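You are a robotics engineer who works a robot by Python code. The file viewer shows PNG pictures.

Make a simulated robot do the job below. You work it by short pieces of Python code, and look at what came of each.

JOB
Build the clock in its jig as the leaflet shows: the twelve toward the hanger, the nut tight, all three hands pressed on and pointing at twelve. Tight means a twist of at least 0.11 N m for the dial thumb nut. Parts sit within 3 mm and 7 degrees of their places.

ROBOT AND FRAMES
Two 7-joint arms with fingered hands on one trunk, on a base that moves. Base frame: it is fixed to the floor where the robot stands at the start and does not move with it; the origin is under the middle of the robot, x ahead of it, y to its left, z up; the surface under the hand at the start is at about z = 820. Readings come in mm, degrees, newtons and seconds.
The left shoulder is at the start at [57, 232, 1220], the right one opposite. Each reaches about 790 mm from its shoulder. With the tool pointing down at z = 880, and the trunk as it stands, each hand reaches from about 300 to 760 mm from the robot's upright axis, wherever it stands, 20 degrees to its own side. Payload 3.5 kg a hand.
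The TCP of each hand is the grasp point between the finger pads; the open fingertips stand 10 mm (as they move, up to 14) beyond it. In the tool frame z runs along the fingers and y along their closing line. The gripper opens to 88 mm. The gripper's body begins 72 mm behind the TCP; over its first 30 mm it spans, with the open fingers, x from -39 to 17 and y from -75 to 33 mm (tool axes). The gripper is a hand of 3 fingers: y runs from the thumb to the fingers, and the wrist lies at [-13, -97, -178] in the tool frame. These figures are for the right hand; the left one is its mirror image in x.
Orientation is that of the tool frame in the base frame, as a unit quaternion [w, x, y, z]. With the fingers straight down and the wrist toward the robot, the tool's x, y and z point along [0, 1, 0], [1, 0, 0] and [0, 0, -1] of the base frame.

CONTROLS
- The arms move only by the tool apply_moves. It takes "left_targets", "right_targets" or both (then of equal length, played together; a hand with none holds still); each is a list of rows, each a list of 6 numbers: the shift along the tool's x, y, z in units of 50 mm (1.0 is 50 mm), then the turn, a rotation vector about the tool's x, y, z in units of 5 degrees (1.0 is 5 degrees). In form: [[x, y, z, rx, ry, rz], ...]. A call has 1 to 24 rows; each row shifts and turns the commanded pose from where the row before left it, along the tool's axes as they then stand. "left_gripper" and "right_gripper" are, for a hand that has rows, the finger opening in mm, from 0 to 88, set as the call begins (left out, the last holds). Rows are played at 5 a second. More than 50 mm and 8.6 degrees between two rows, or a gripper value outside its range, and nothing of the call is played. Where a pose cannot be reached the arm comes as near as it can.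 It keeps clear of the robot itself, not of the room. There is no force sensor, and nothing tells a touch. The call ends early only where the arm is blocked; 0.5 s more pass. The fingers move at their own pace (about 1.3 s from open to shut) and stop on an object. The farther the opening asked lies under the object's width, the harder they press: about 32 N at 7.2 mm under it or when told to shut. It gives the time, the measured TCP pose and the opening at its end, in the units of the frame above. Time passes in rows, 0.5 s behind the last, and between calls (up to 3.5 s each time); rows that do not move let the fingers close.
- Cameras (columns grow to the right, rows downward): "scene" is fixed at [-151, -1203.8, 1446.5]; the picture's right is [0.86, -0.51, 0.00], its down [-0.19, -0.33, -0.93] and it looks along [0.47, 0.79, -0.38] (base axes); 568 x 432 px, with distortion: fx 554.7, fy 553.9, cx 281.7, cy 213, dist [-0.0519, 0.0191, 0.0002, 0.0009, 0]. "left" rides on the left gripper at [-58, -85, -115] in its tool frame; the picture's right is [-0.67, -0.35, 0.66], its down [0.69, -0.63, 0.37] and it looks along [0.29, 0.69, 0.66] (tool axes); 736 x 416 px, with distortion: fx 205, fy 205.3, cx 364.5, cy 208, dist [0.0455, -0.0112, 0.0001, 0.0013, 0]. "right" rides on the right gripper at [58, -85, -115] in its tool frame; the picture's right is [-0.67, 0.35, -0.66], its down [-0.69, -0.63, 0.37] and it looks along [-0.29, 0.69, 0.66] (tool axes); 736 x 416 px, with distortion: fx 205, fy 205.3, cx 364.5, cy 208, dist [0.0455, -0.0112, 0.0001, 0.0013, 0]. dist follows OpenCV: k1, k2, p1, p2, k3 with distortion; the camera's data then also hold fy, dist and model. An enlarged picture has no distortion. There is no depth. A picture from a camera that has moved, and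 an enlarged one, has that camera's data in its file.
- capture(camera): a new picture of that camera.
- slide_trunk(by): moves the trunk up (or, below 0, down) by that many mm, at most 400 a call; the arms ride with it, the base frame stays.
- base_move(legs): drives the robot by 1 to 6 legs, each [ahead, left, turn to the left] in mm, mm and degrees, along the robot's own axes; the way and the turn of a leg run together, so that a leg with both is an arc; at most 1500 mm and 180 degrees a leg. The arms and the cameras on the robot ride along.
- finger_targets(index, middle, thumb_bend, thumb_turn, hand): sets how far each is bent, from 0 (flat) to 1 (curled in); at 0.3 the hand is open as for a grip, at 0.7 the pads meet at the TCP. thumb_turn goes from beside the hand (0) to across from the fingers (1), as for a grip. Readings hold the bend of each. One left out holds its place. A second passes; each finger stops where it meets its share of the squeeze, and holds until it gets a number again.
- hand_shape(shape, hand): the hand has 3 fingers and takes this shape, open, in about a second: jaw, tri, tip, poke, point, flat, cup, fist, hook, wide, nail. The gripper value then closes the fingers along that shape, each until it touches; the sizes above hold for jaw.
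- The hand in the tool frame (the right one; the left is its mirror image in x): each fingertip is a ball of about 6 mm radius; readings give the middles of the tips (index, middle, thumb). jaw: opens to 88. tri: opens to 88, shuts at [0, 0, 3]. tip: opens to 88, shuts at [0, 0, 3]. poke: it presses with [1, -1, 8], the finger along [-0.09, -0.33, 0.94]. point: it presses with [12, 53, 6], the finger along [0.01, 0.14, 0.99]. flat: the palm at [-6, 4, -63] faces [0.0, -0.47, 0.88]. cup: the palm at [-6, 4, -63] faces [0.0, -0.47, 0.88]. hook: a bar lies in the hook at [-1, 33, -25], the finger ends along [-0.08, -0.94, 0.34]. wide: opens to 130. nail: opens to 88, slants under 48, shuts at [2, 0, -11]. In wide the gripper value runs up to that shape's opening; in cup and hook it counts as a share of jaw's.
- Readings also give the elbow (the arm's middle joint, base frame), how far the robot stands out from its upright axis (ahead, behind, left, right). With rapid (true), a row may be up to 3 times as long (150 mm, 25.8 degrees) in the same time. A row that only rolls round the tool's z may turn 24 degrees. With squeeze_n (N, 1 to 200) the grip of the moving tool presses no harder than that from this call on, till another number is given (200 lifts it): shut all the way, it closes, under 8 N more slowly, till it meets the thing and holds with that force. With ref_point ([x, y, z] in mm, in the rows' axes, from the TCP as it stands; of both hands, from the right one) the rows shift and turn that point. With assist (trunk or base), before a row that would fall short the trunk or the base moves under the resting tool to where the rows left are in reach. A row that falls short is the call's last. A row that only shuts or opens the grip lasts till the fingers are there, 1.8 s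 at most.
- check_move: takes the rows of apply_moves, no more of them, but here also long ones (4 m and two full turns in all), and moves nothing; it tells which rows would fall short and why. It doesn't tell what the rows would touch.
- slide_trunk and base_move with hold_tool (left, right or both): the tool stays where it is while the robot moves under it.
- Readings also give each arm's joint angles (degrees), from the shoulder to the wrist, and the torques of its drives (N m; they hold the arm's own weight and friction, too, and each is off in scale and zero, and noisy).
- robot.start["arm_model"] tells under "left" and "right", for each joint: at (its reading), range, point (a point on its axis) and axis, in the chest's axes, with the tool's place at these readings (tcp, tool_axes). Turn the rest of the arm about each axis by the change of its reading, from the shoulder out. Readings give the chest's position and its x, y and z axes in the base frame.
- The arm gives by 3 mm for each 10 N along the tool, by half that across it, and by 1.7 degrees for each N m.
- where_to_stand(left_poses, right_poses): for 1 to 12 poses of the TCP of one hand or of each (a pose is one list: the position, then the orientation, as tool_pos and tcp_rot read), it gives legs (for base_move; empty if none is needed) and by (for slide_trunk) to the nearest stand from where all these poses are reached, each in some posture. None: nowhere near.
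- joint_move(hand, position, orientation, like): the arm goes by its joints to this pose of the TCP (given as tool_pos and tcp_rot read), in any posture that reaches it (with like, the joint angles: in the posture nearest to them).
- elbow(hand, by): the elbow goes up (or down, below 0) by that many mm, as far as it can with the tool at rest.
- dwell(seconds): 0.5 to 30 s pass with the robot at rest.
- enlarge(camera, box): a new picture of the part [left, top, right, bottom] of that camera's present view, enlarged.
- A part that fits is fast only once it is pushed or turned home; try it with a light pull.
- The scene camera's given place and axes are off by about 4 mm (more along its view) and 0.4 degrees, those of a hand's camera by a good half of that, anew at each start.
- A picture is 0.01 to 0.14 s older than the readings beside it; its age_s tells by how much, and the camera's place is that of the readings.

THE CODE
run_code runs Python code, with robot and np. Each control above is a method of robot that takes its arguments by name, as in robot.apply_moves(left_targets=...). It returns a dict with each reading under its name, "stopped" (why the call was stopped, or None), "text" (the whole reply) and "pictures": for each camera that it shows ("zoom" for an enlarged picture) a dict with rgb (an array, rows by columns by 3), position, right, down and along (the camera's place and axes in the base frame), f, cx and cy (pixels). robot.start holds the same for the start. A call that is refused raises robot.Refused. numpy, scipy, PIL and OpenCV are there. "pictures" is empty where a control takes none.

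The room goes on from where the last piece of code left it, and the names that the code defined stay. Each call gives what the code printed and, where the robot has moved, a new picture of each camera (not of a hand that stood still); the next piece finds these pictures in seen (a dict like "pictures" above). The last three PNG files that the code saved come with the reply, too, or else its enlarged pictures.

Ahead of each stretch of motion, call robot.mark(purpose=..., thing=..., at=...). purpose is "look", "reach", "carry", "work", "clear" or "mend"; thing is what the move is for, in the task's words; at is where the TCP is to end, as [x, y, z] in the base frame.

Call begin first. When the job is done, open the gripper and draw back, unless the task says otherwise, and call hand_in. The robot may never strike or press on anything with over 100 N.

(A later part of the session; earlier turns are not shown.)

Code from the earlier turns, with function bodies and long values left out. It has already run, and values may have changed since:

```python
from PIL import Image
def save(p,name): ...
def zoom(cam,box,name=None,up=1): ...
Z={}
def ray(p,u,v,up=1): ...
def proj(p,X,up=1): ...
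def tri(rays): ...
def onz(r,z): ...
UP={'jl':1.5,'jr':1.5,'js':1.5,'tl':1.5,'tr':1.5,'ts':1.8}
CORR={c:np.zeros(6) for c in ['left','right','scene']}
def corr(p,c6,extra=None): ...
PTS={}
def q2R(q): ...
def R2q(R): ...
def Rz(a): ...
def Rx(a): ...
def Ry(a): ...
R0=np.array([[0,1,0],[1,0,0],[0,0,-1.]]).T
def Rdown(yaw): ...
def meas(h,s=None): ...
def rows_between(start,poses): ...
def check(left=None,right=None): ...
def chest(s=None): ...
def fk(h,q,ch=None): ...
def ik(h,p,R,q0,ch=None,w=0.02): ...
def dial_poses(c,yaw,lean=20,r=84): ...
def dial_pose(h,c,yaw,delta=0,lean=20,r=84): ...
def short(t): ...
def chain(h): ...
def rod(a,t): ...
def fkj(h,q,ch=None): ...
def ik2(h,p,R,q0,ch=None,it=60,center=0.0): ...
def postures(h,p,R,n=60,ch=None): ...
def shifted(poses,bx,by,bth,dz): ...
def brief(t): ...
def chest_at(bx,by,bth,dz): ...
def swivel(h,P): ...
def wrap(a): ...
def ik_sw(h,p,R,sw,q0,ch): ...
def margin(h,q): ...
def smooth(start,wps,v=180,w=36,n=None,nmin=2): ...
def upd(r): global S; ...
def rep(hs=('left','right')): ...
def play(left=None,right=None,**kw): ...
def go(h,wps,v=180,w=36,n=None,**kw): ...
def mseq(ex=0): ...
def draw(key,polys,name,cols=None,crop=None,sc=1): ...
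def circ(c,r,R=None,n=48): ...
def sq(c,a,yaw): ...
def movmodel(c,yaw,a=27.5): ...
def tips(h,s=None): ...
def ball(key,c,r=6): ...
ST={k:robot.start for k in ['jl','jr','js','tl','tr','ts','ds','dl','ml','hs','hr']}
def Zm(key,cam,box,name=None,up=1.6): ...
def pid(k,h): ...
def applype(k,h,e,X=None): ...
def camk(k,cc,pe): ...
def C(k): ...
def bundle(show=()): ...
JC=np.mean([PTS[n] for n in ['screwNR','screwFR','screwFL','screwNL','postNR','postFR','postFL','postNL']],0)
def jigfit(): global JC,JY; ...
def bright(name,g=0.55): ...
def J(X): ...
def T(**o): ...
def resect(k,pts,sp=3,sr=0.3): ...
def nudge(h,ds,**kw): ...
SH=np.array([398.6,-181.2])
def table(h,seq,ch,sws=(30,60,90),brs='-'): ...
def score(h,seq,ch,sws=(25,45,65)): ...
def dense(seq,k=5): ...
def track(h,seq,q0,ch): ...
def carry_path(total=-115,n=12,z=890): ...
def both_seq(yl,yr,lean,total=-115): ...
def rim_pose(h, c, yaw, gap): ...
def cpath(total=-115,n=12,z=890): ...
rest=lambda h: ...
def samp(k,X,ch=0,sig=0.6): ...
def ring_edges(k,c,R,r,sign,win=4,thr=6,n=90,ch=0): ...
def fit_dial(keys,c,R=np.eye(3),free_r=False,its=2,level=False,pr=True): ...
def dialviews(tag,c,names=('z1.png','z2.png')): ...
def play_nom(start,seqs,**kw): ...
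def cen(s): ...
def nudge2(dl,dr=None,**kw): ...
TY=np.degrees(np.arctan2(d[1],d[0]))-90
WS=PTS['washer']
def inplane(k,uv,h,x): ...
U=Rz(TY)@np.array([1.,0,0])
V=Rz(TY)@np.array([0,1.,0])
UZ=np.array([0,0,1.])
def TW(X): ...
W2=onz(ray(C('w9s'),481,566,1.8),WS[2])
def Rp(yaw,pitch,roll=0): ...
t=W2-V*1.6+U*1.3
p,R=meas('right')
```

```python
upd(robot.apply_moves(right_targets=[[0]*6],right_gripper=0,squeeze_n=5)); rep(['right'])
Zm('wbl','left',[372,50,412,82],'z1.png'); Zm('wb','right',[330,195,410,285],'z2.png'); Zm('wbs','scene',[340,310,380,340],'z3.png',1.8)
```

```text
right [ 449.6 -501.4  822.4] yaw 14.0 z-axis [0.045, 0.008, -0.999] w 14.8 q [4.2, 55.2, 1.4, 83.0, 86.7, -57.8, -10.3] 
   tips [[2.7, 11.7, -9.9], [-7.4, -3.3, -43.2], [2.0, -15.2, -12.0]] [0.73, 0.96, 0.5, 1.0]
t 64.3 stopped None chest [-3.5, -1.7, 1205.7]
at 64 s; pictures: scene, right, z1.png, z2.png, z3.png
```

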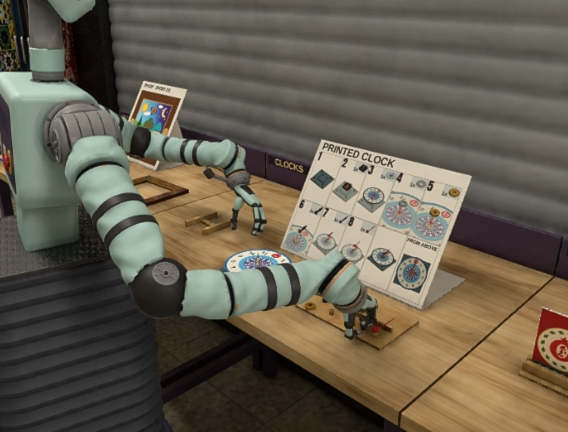

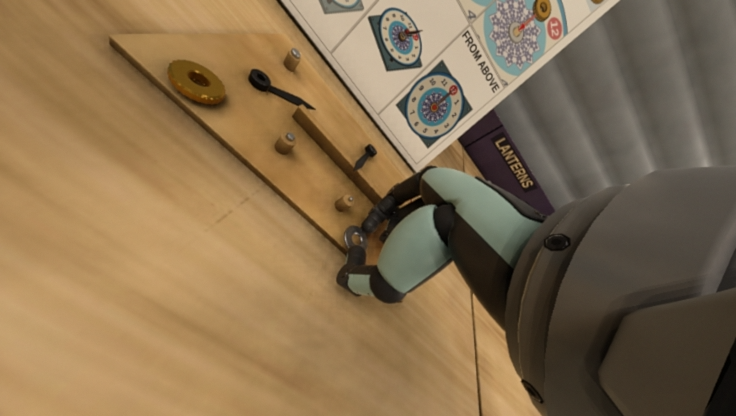

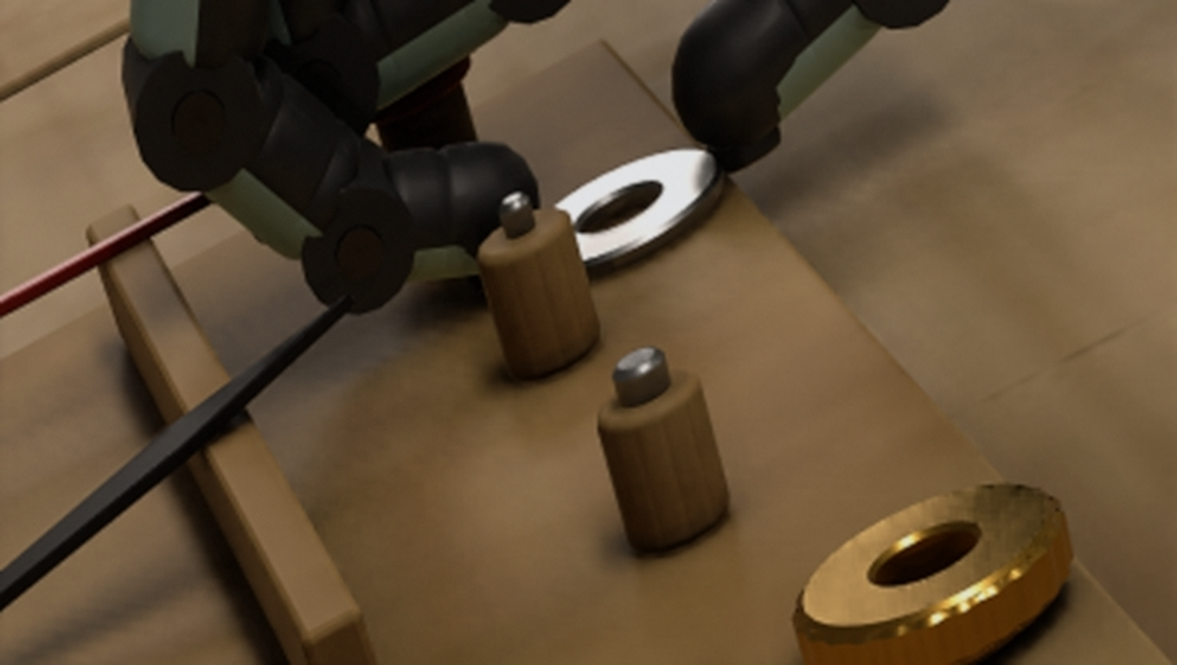

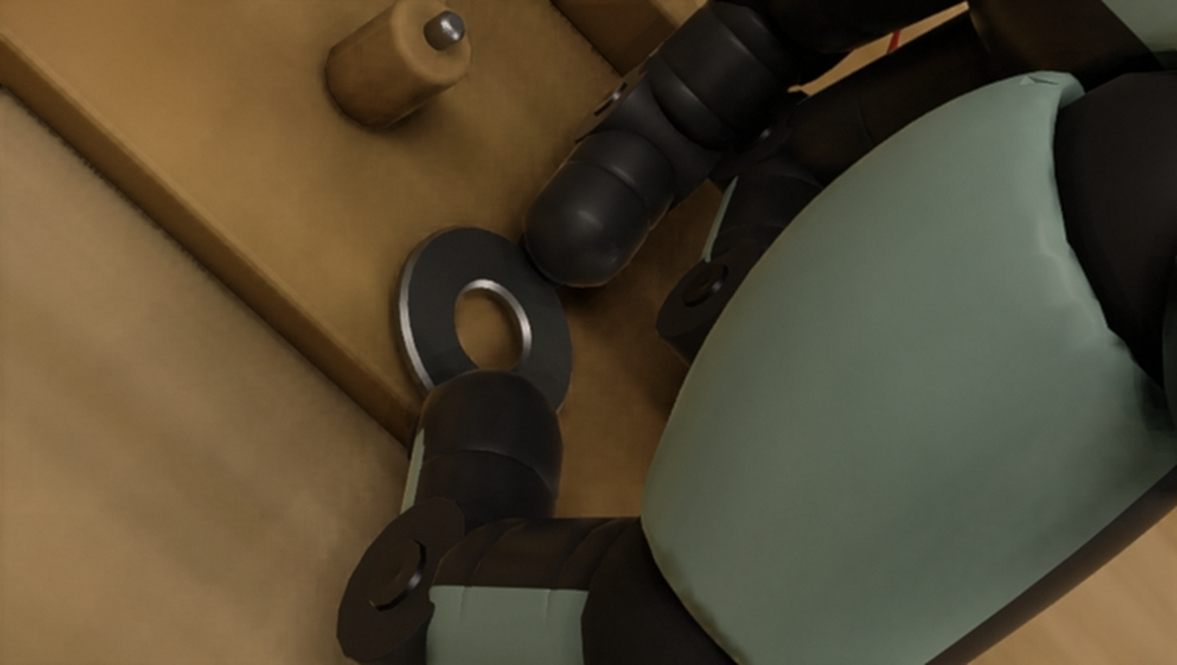

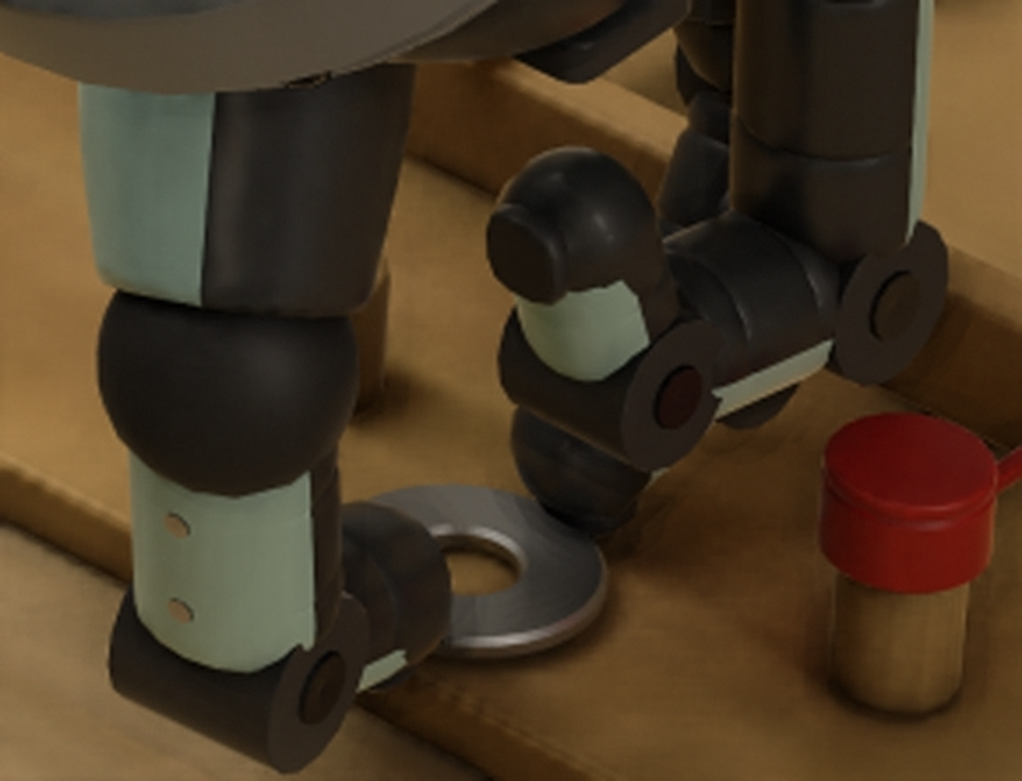

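```python
robot.mark(purpose='carry',thing='washer',at=[SH[0],SH[1],845])
nudge('right',[UZ*4,UZ*8,UZ*8,UZ*6]); rep(['right'])
Zm('wcl','left',[370,35,410,67],'z1.png'); Zm('wc','right',[330,195,410,285],'z2.png'); Zm('wcs','scene',[340,300,380,330],'z3.png',1.8)
```

```text
right [ 451.  -501.7  848.2] yaw 14.1 z-axis [0.046, 0.017, -0.999] w 14.5 q [3.5, 58.0, 2.5, 85.9, 88.7, -59.7, -7.1] 
   tips [[2.7, 11.7, -9.9], [-6.5, -3.0, -47.4], [2.2, -14.9, -11.1]] [0.73, 0.99, 0.5, 1.0]
t 65.5 stopped None chest [-3.5, -1.6, 1205.7]
at 66 s; pictures: scene, right, z1.png, z2.png, z3.png
```

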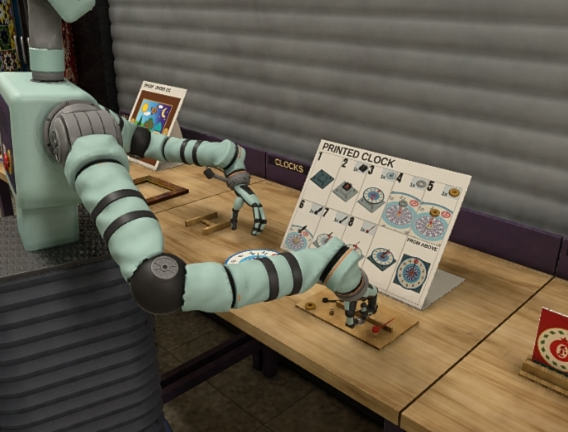

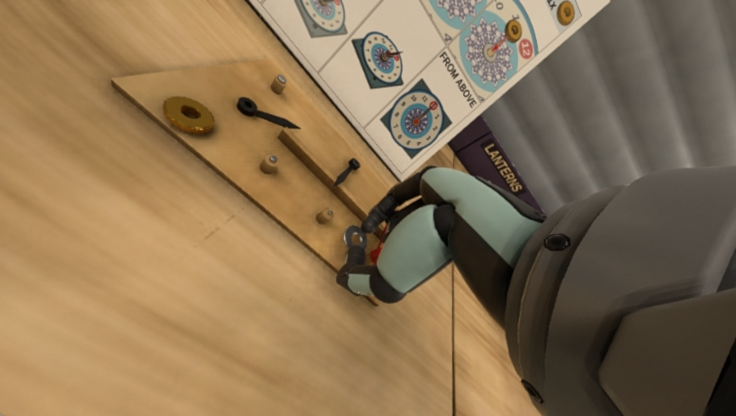

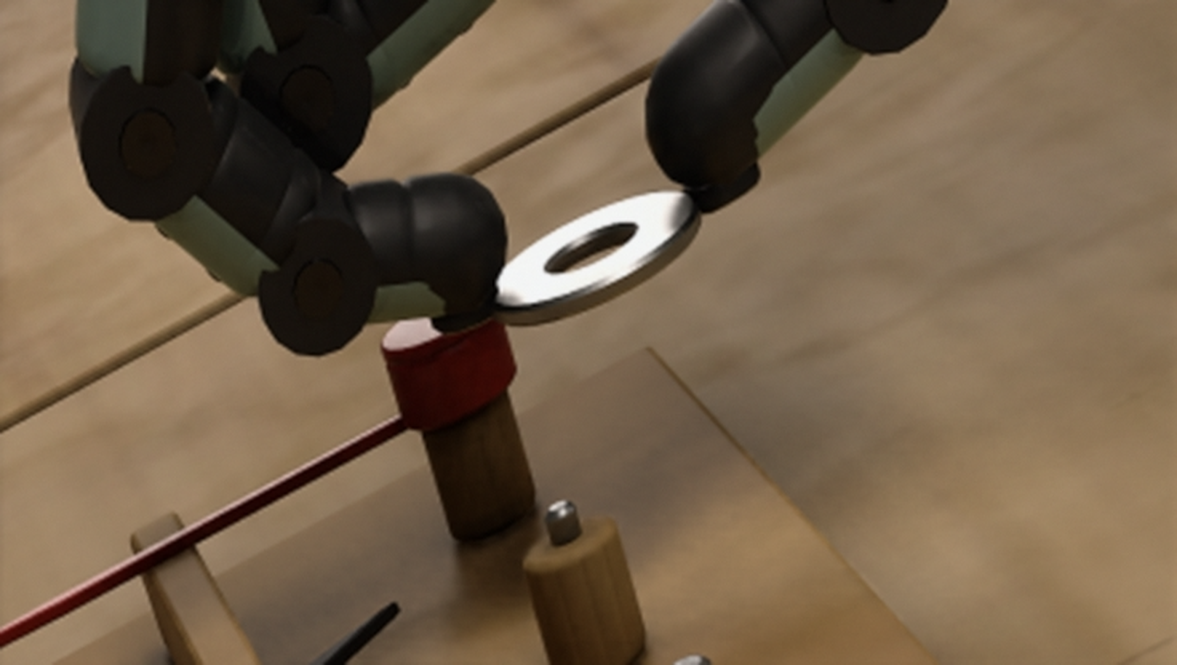

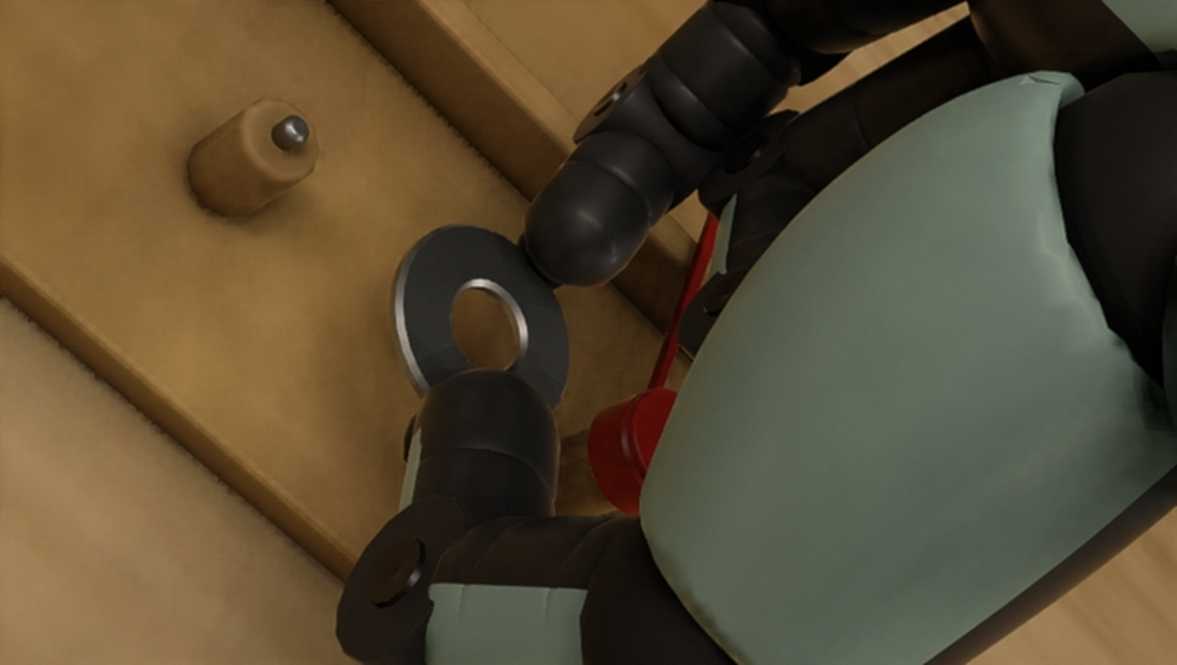

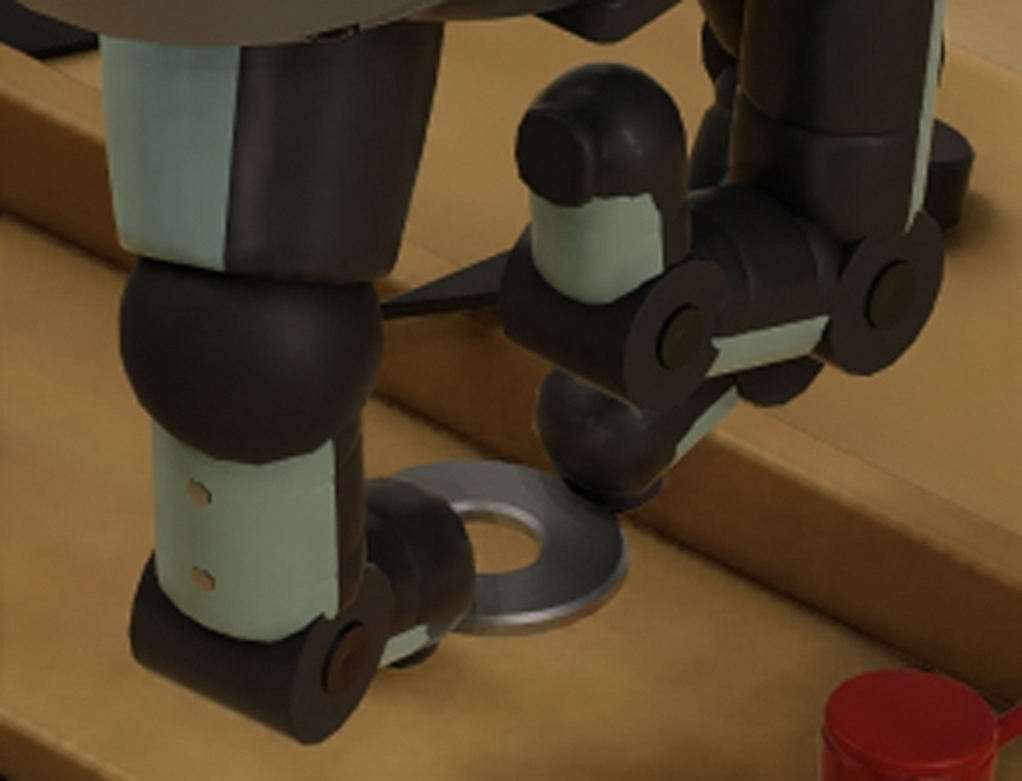

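```python
resect('wcl',[('wcl',PTS['peg3'],(562,509)),('wcl',PTS['mintip'],(399,604))],sp=1,sr=0.15)
resect('wc',[('wc',PTS['peg3'],(294,132))],sp=0.7,sr=0.05)
X,e=T(wcl=(591,248),wc=(489,328),wcs=(486,535)); p,R=meas('right'); WT=R.T@(X-p); print('washer in tool',WT,e)
print('pin by left',onz(ray(C('w1l'),570,193,1.6),878.2))
Rw=R.copy(); t=np.r_[SH,887]-Rw@WT
go('right',[(p+[-3,15,16],Rw),(t+[15,-90,8],Rw),(t,Rw)],v=170); rep(['right']); print('err',meas('right')[0]-t)
Zm('wdl','left',[395,75,455,135],'z1.png'); Zm('wd','right',[300,205,400,295],'z2.png'); Zm('wds','scene',[230,230,290,275],'z3.png',1.8)
```

```text
wcl pose err [ 0.01  0.46 -0.75  0.13  0.02 -0.03] res [ 1.38 -0.41 -1.31  0.58]
wc pose err [-0.02 -0.23 -0.02 -0.    0.   -0.  ] res [0.05 0.1 ]
washer in tool [ 4.49 -0.59 -4.63] [0.11 0.1  0.03]
pin by left [ 399.74 -183.34  878.2 ]
right [ 399.  -184.5  882.8] yaw 13.9 z-axis [0.048, 0.016, -0.999] w 0.2 q [11.9, 37.9, -24.5, 130.8, 48.4, -95.5, 60.9] 
   tips [[2.8, 2.8, -11.0], [-6.7, -3.3, -42.0], [2.2, -6.2, -11.3]] [0.76, 0.95, 0.55, 1.0]
t 68.4 stopped None chest [-3.8, -0.1, 1203.9]
err [-1.48  0.83  0.41]
at 68 s; pictures: scene, right, z1.png, z2.png, z3.png
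```

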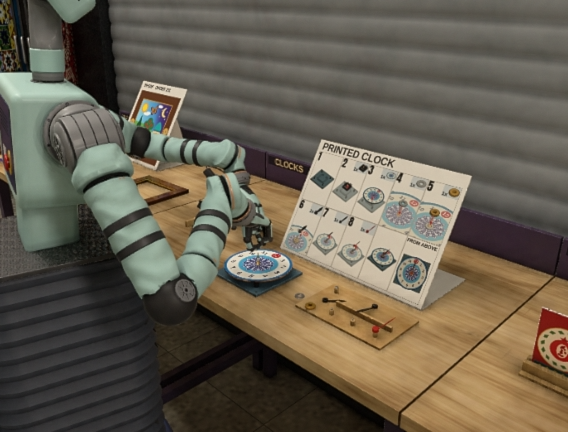

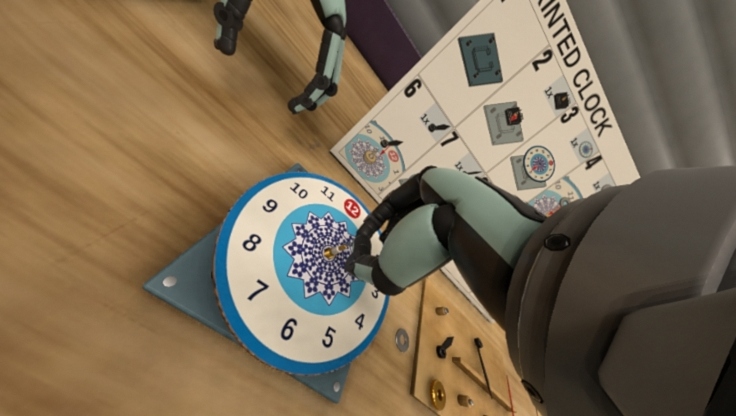

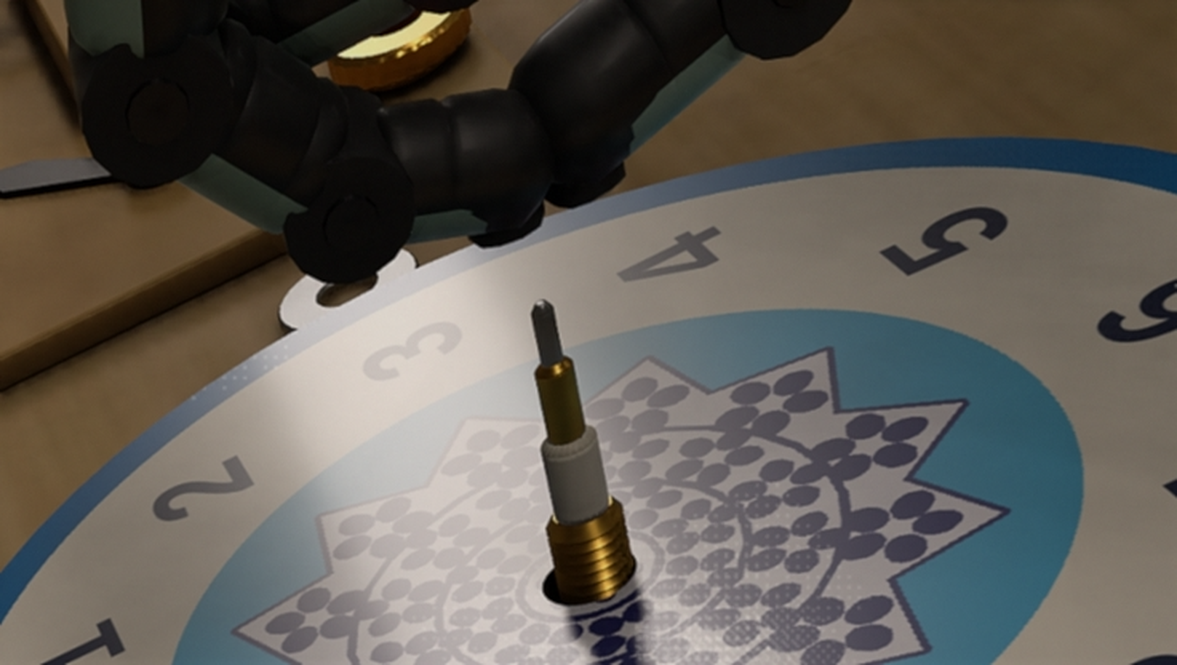

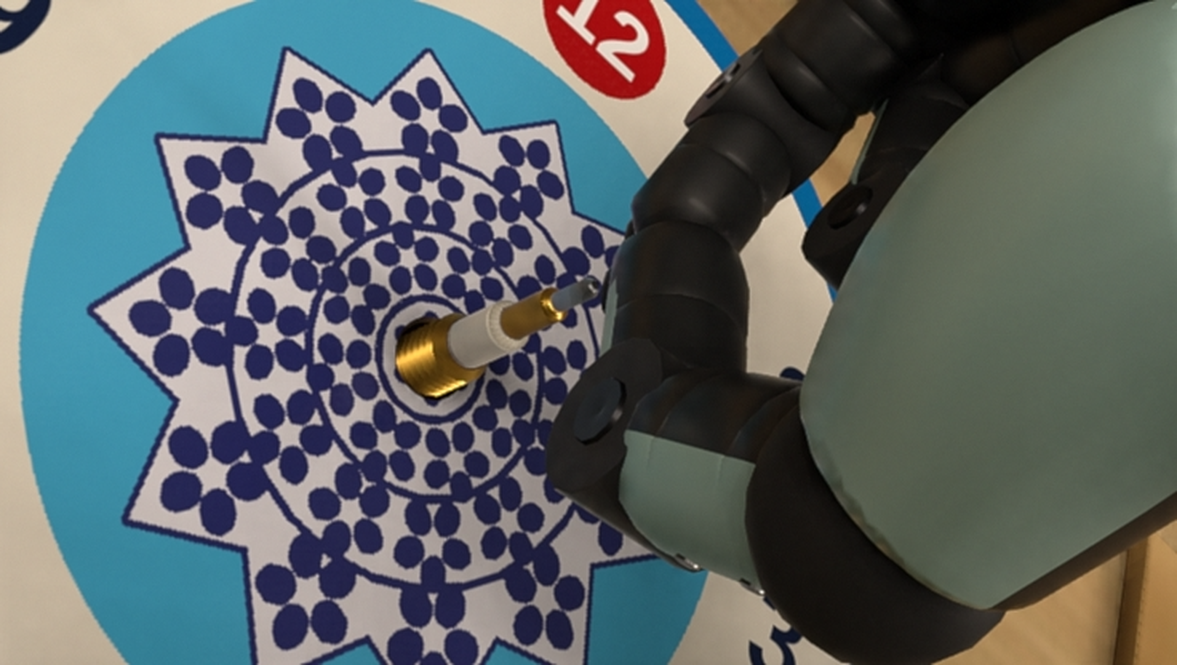

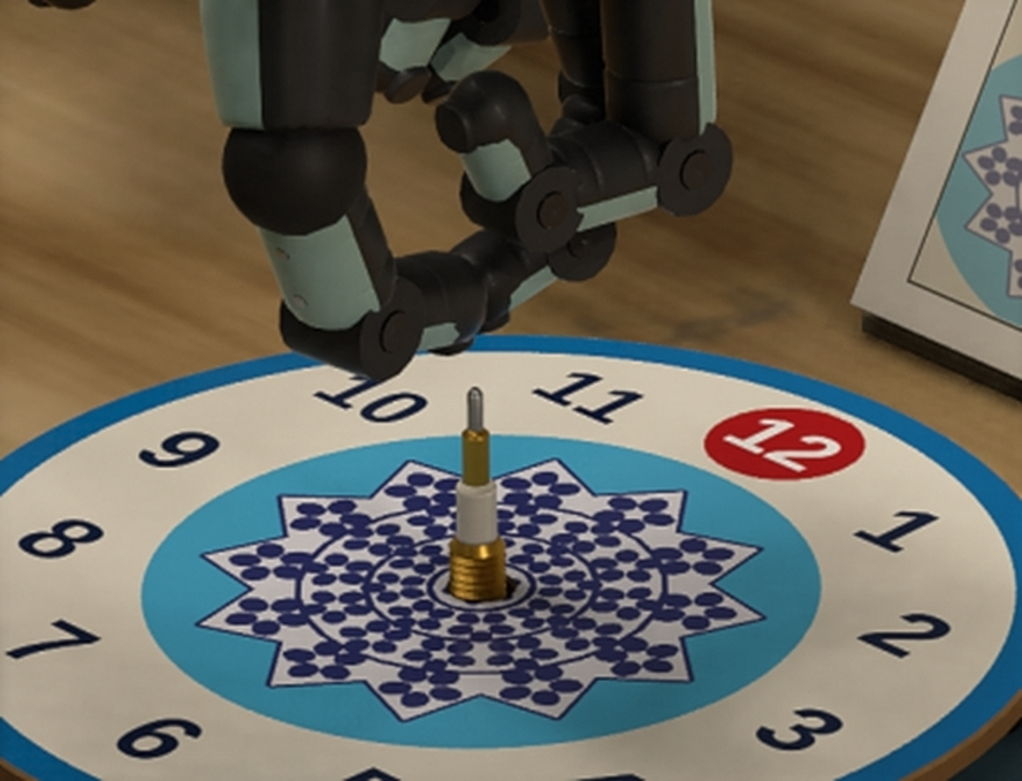

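```python
p,R=meas('right',ST['wc'])
for n_,o in {'idx ball':dict(wcl=(452,232),wc=(587,225),wcs=(607,433)),'th ball':dict(wcl=(701,122),wc=(486,437),wcs=(398,551))}.items():
    X,e=T(**o); print(n_,R.T@(X-p),e)
Zm('we','right',[370,305,450,385],'z1.png'); Zm('wes','scene',[275,275,325,312],'z2.png',1.8)
im=Image.fromarray(Z['wcl']['rgb'][60:260,220:520]).resize((1200,800),Image.LANCZOS); im.save('z3.png'); bright('z3.png',0.45)
```

```text
idx ball [  2.54  11.99 -10.03] [0.48 1.23 1.42]
th ball [  2.75 -13.82 -10.23] [0.41 0.34 0.54]
at 68 s; pictures: z1.png, z2.png, z3.png
```

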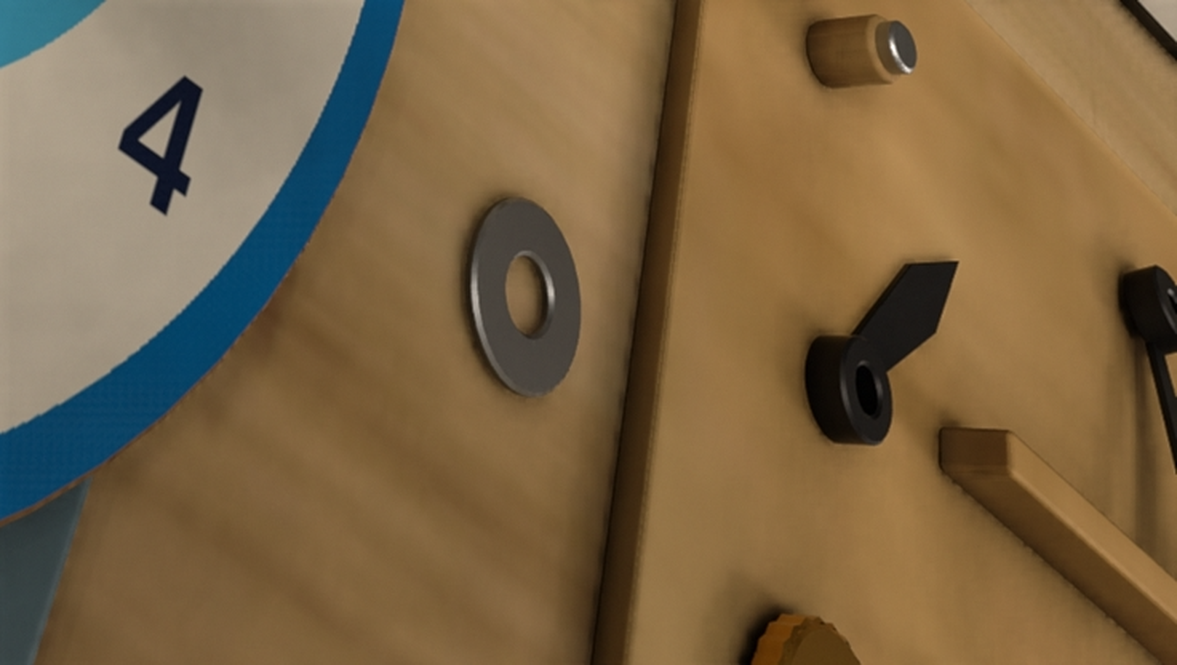

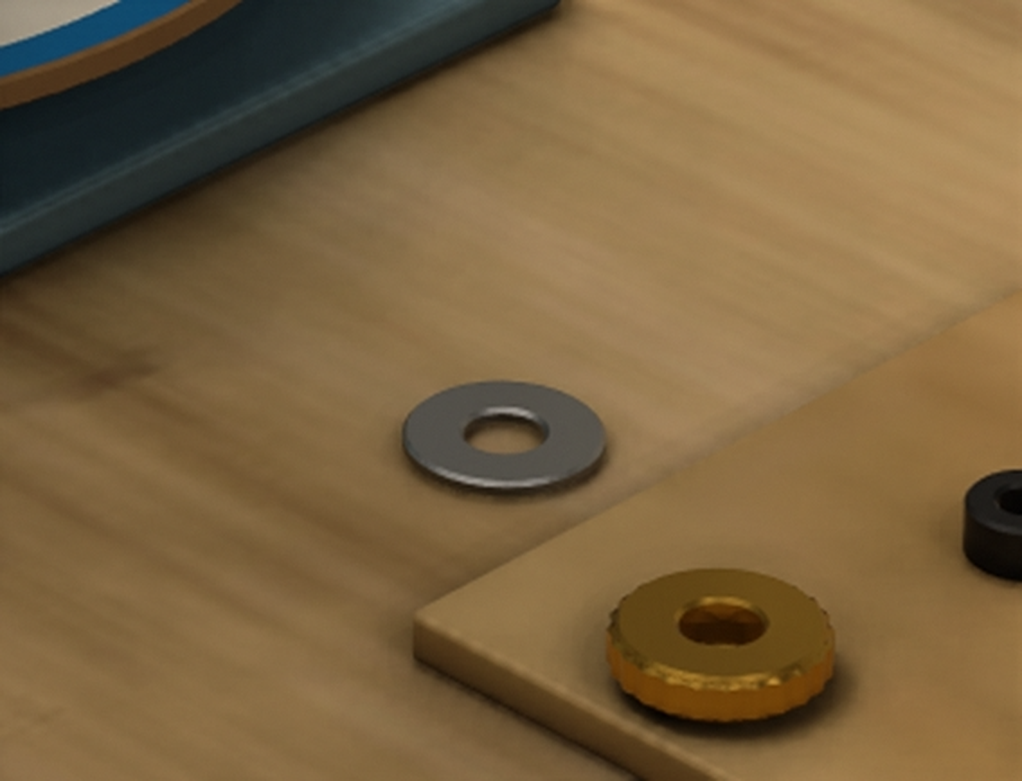

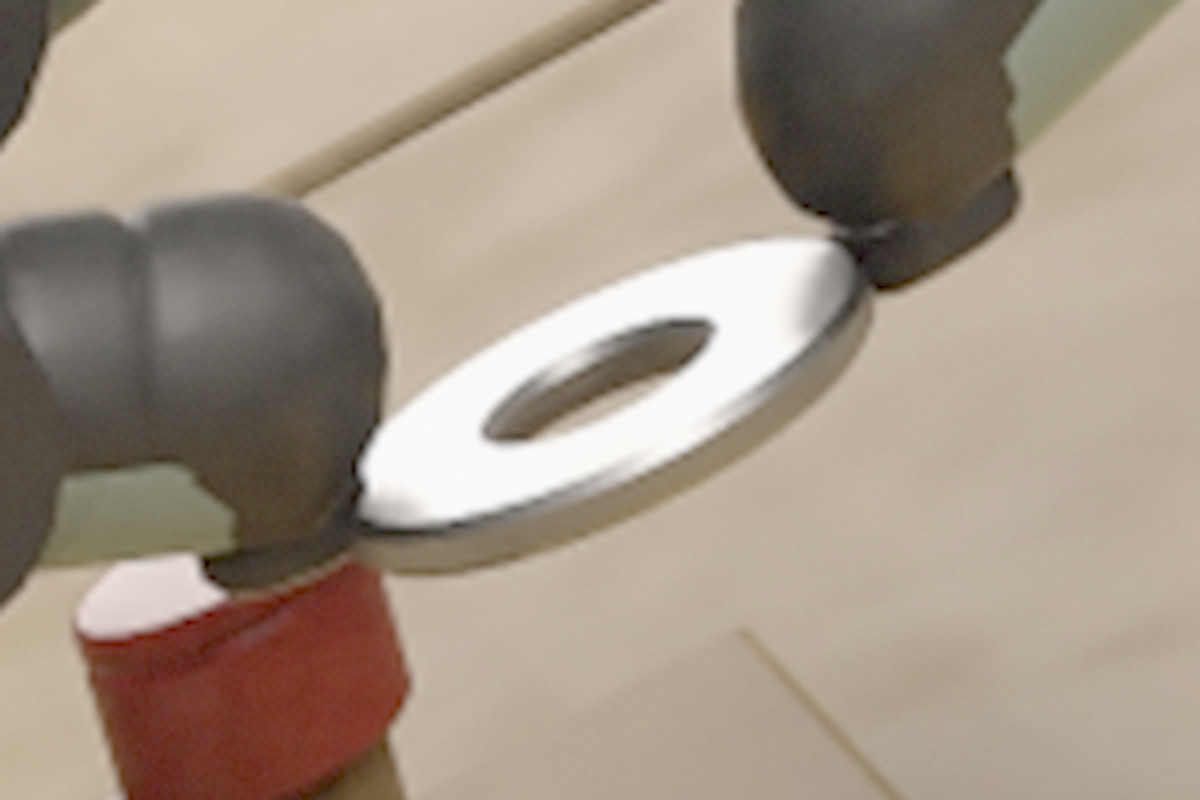

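```python
resect('we',[('we',PTS['peg1'],(902,47)),('we',PTS['hourtip'],(958,262)),('we',PTS['hourhub'],(869,389))],sp=0.8,sr=0.1)
W3,e=T(we=(529,295),wes=(506,430)); print(W3,e, onz(ray(C('wes'),506,430,1.8),822.1))
print('nut',onz(ray(C('wes'),723,619,1.8),PTS['nut'][2]),PTS['nut'])
print('tray edge v',(Rz(-TY)@(PTS['trayNL']-W3)),'jig centre',Rz(-TY)@(JC-W3),'nut',Rz(-TY)@(PTS['nut']-W3))
PIN,e=T(wdl=(541,303),wd=(595,286),wds=(474,391)); print('pin',PIN,e)
print('pin l+s',T(wdl=(541,303),wds=(474,391)),'r+s',T(wd=(595,286),wds=(474,391)),'scene only',onz(ray(C('wds'),474,391,1.8),878.2))
print('base',T(wdl=(595,578),wd=(423,363),wds=(479,584)))
```

```text
we pose err [ 0.02 -0.12  0.53 -0.02  0.01  0.04] res [ 0.01 -0.51 -1.03 -1.04  1.11  1.31]
[ 430.36 -315.37  821.87] [0.2 0.2] [ 430.42 -315.52  822.1 ]
nut [ 419.1  -374.1   833.08] [ 418.84 -374.08  833.08]
tray edge v [-37.79 -22.77   2.85] jig centre [  1.61 137.66  14.38] nut [-25.32 -54.21  11.21]
pin [ 399.38 -182.66  878.89] [1.01 0.58 0.68]
pin l+s (array([ 399.27, -183.58,  879.02]), array([0.7, 0.7])) r+s (array([ 399.44, -182.24,  878.16]), array([0.19, 0.19])) scene only [ 399.14 -182.54  878.2 ]
base (array([ 399.47, -182.24,  848.55]), array([0.92, 1.04, 0.16]))
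at 68 s; pictures: none, as the robot has not moved
```

```python
W3=np.array([430.4,-315.45,822.0]); Rw=Rp(TY,2.6); WT0=np.array([1.8,0,-4.6])
t=W3-Rw@WT0; t[2]=820.5
robot.mark(purpose='mend',thing='washer',at=[t[0],t[1],816.2])
p=meas('right')[0]
go('right',[(p+[6,-45,2],Rw),(t+[-3,12,45],Rw),(t+[0,0,14],Rw),(t,Rw)],v=140,grip=24,squeeze_n=200); rep(['right']); print('err',meas('right')[0]-t)
def intool(k,uv,z,h='right'):
    c=corr(Z[k],CORR[h]); o,d=ray(c,*uv,UP[k]); p,R=meas(h,ST[k]); o=R.T@(o-p); d=R.T@d
    return o+d*(z-o[2])/d[2]
print('ref wc',intool('wc',(489,328),-4.63),'wa',intool('wa',(503,335),-4.9),'wb',intool('wb',(493,328),-4.9))
Zm('wf','right',[330,195,410,285],'z1.png'); Zm('wfs','scene',[275,275,325,312],'z2.png',1.8); Zm('wfl','left',[380,70,430,110],'z3.png')
```

```text
right [ 433.2 -319.5  817.8] yaw 14.0 z-axis [0.041, 0.011, -0.999] w 24.3 q [3.7, 48.1, -13.1, 111.3, 54.9, -64.7, 31.5] 
   tips [[1.2, 18.4, -10.1], [-7.5, -2.8, -39.1], [2.6, -17.9, -11.8]] [0.7, 0.93, 0.5, 1.0]
t 70.4 stopped None chest [-3.5, -0.5, 1203.4]
err [ 2.16 -2.35 -2.7 ]
ref wc [ 4.67 -0.38 -4.63] wa [ 2.61  0.64 -4.9 ] wb [ 3.92  0.42 -4.9 ]
at 70 s; pictures: scene, right, z1.png, z2.png, z3.png
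```

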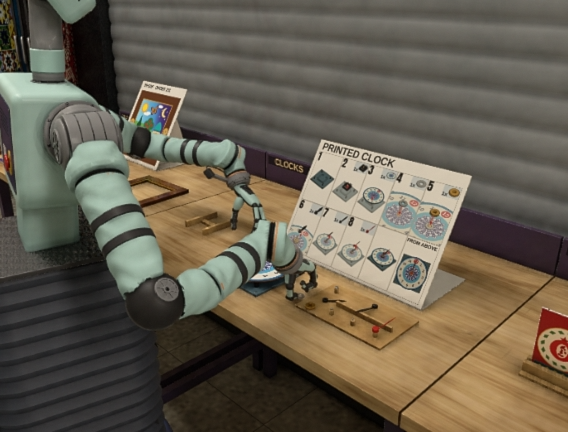

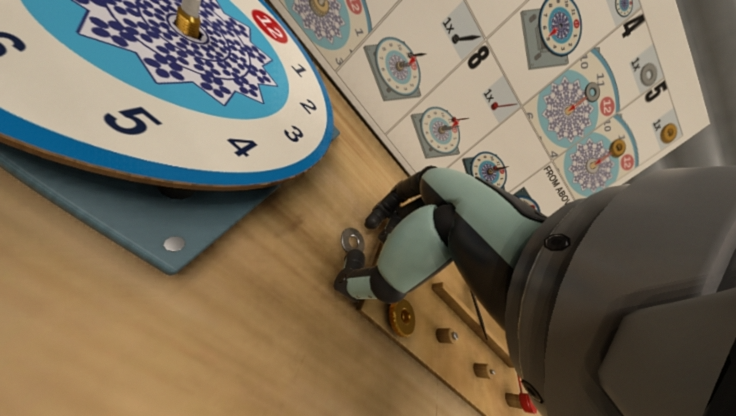

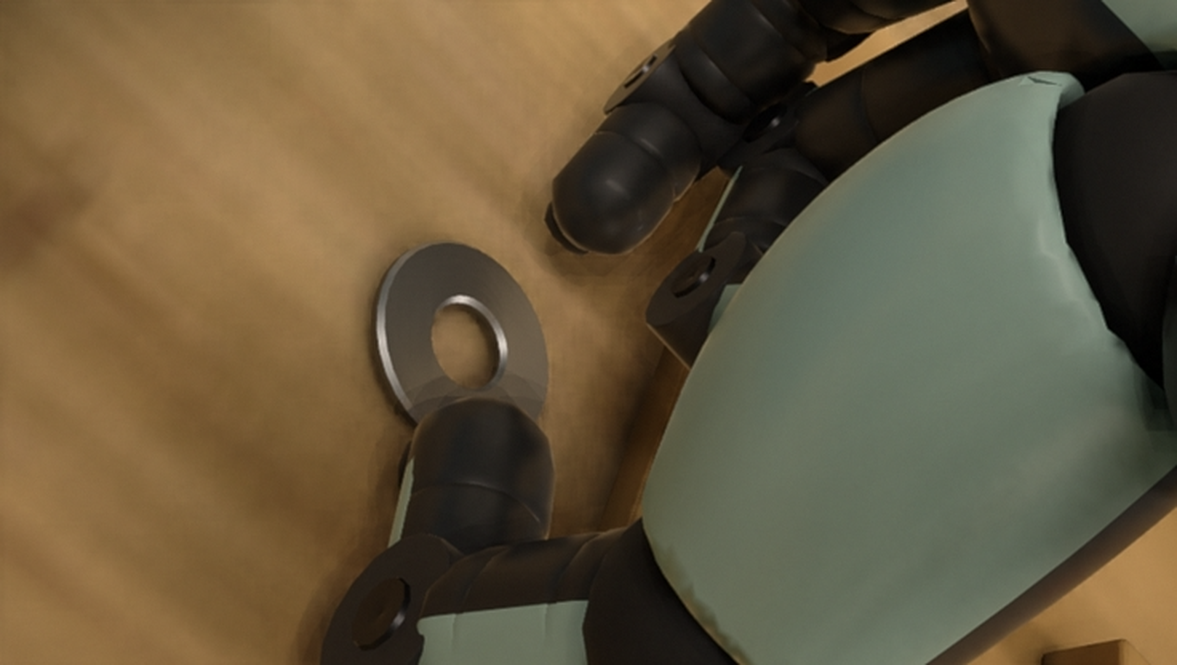

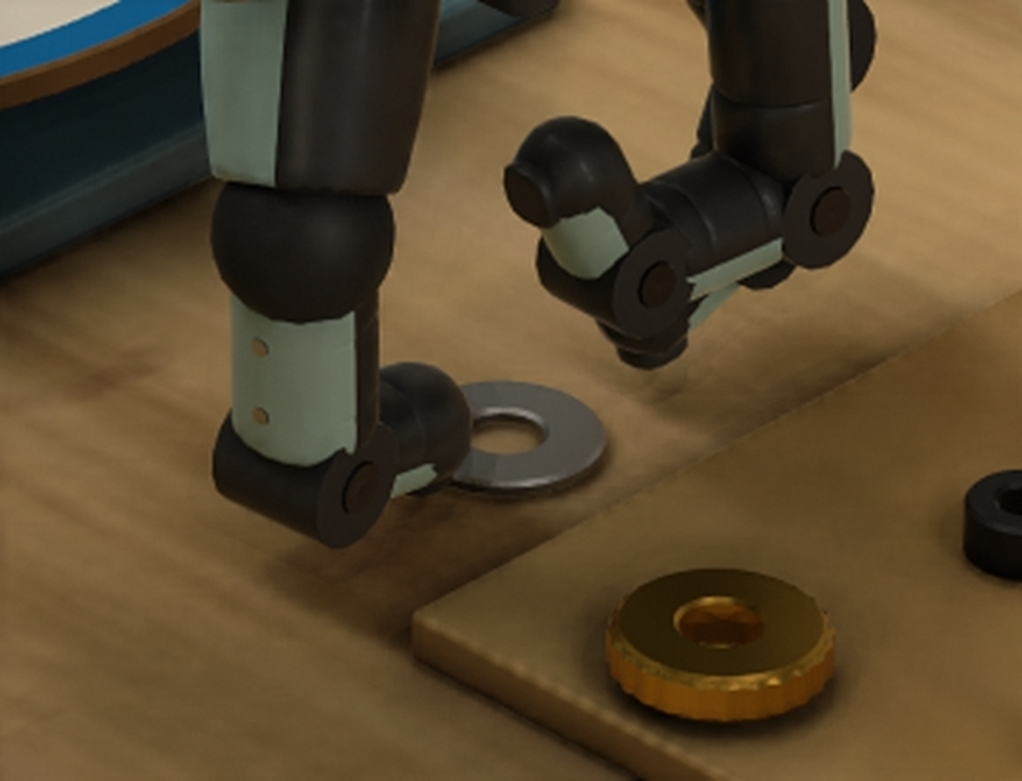

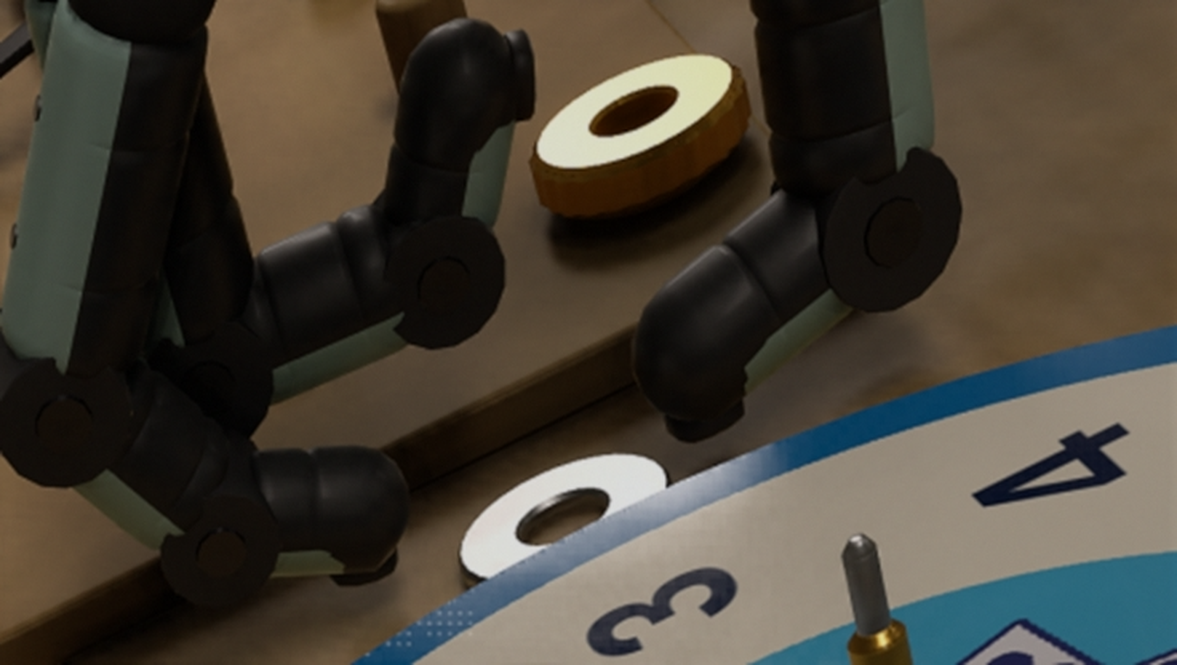

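```python
p,R=meas('right'); X,e=T(wf=(469,341),wfs=(506,430),wfl=(562,516)); print(X,e,R.T@(W3-p))
wt=intool('wf',(469,341),-4.0); print(wt)
for n_,o in {'idx ball':dict(wfl=(352,505),wf=(613,193)),'th ball':dict(wfl=(692,362),wf=(483,468),wfs=(413,421))}.items():
    X,e=T(**o); print(n_,R.T@(X-p),e)
d=R@np.array([wt[0]-1.9,wt[1]+0.3,0]); d[2]=0; print(d)
nudge('right',[d*0.45+UZ*0.3,d*0.35,UZ*-0.6]); rep(['right'])
Zm('wg','right',[330,195,410,285],'z1.png'); Zm('wgs','scene',[275,275,325,312],'z2.png',1.8); Zm('wgl','left',[380,70,430,110],'z3.png')
```

```text
[ 430.72 -315.26  822.84] [0.66 0.84 0.86] [ 4.61 -1.56 -4.27]
[ 4.82 -0.1  -4.  ]
idx ball [  3.1   18.41 -14.73] [0.18 0.18]
th ball [  2.7  -16.95 -13.9 ] [0.41 0.2  0.6 ]
[-0.51  2.88  0.  ]
right [ 432.9 -315.2  818.9] yaw 14.0 z-axis [0.042, 0.008, -0.999] w 24.3 q [3.9, 47.7, -13.3, 111.4, 54.3, -65.0, 31.9] 
   tips [[1.2, 18.4, -10.1], [-7.5, -2.8, -39.1], [2.6, -17.9, -11.8]] [0.7, 0.93, 0.5, 1.0]
t 71.2 stopped None chest [-3.7, -0.5, 1203.4]
at 71 s; pictures: scene, z1.png, z2.png, z3.png
```

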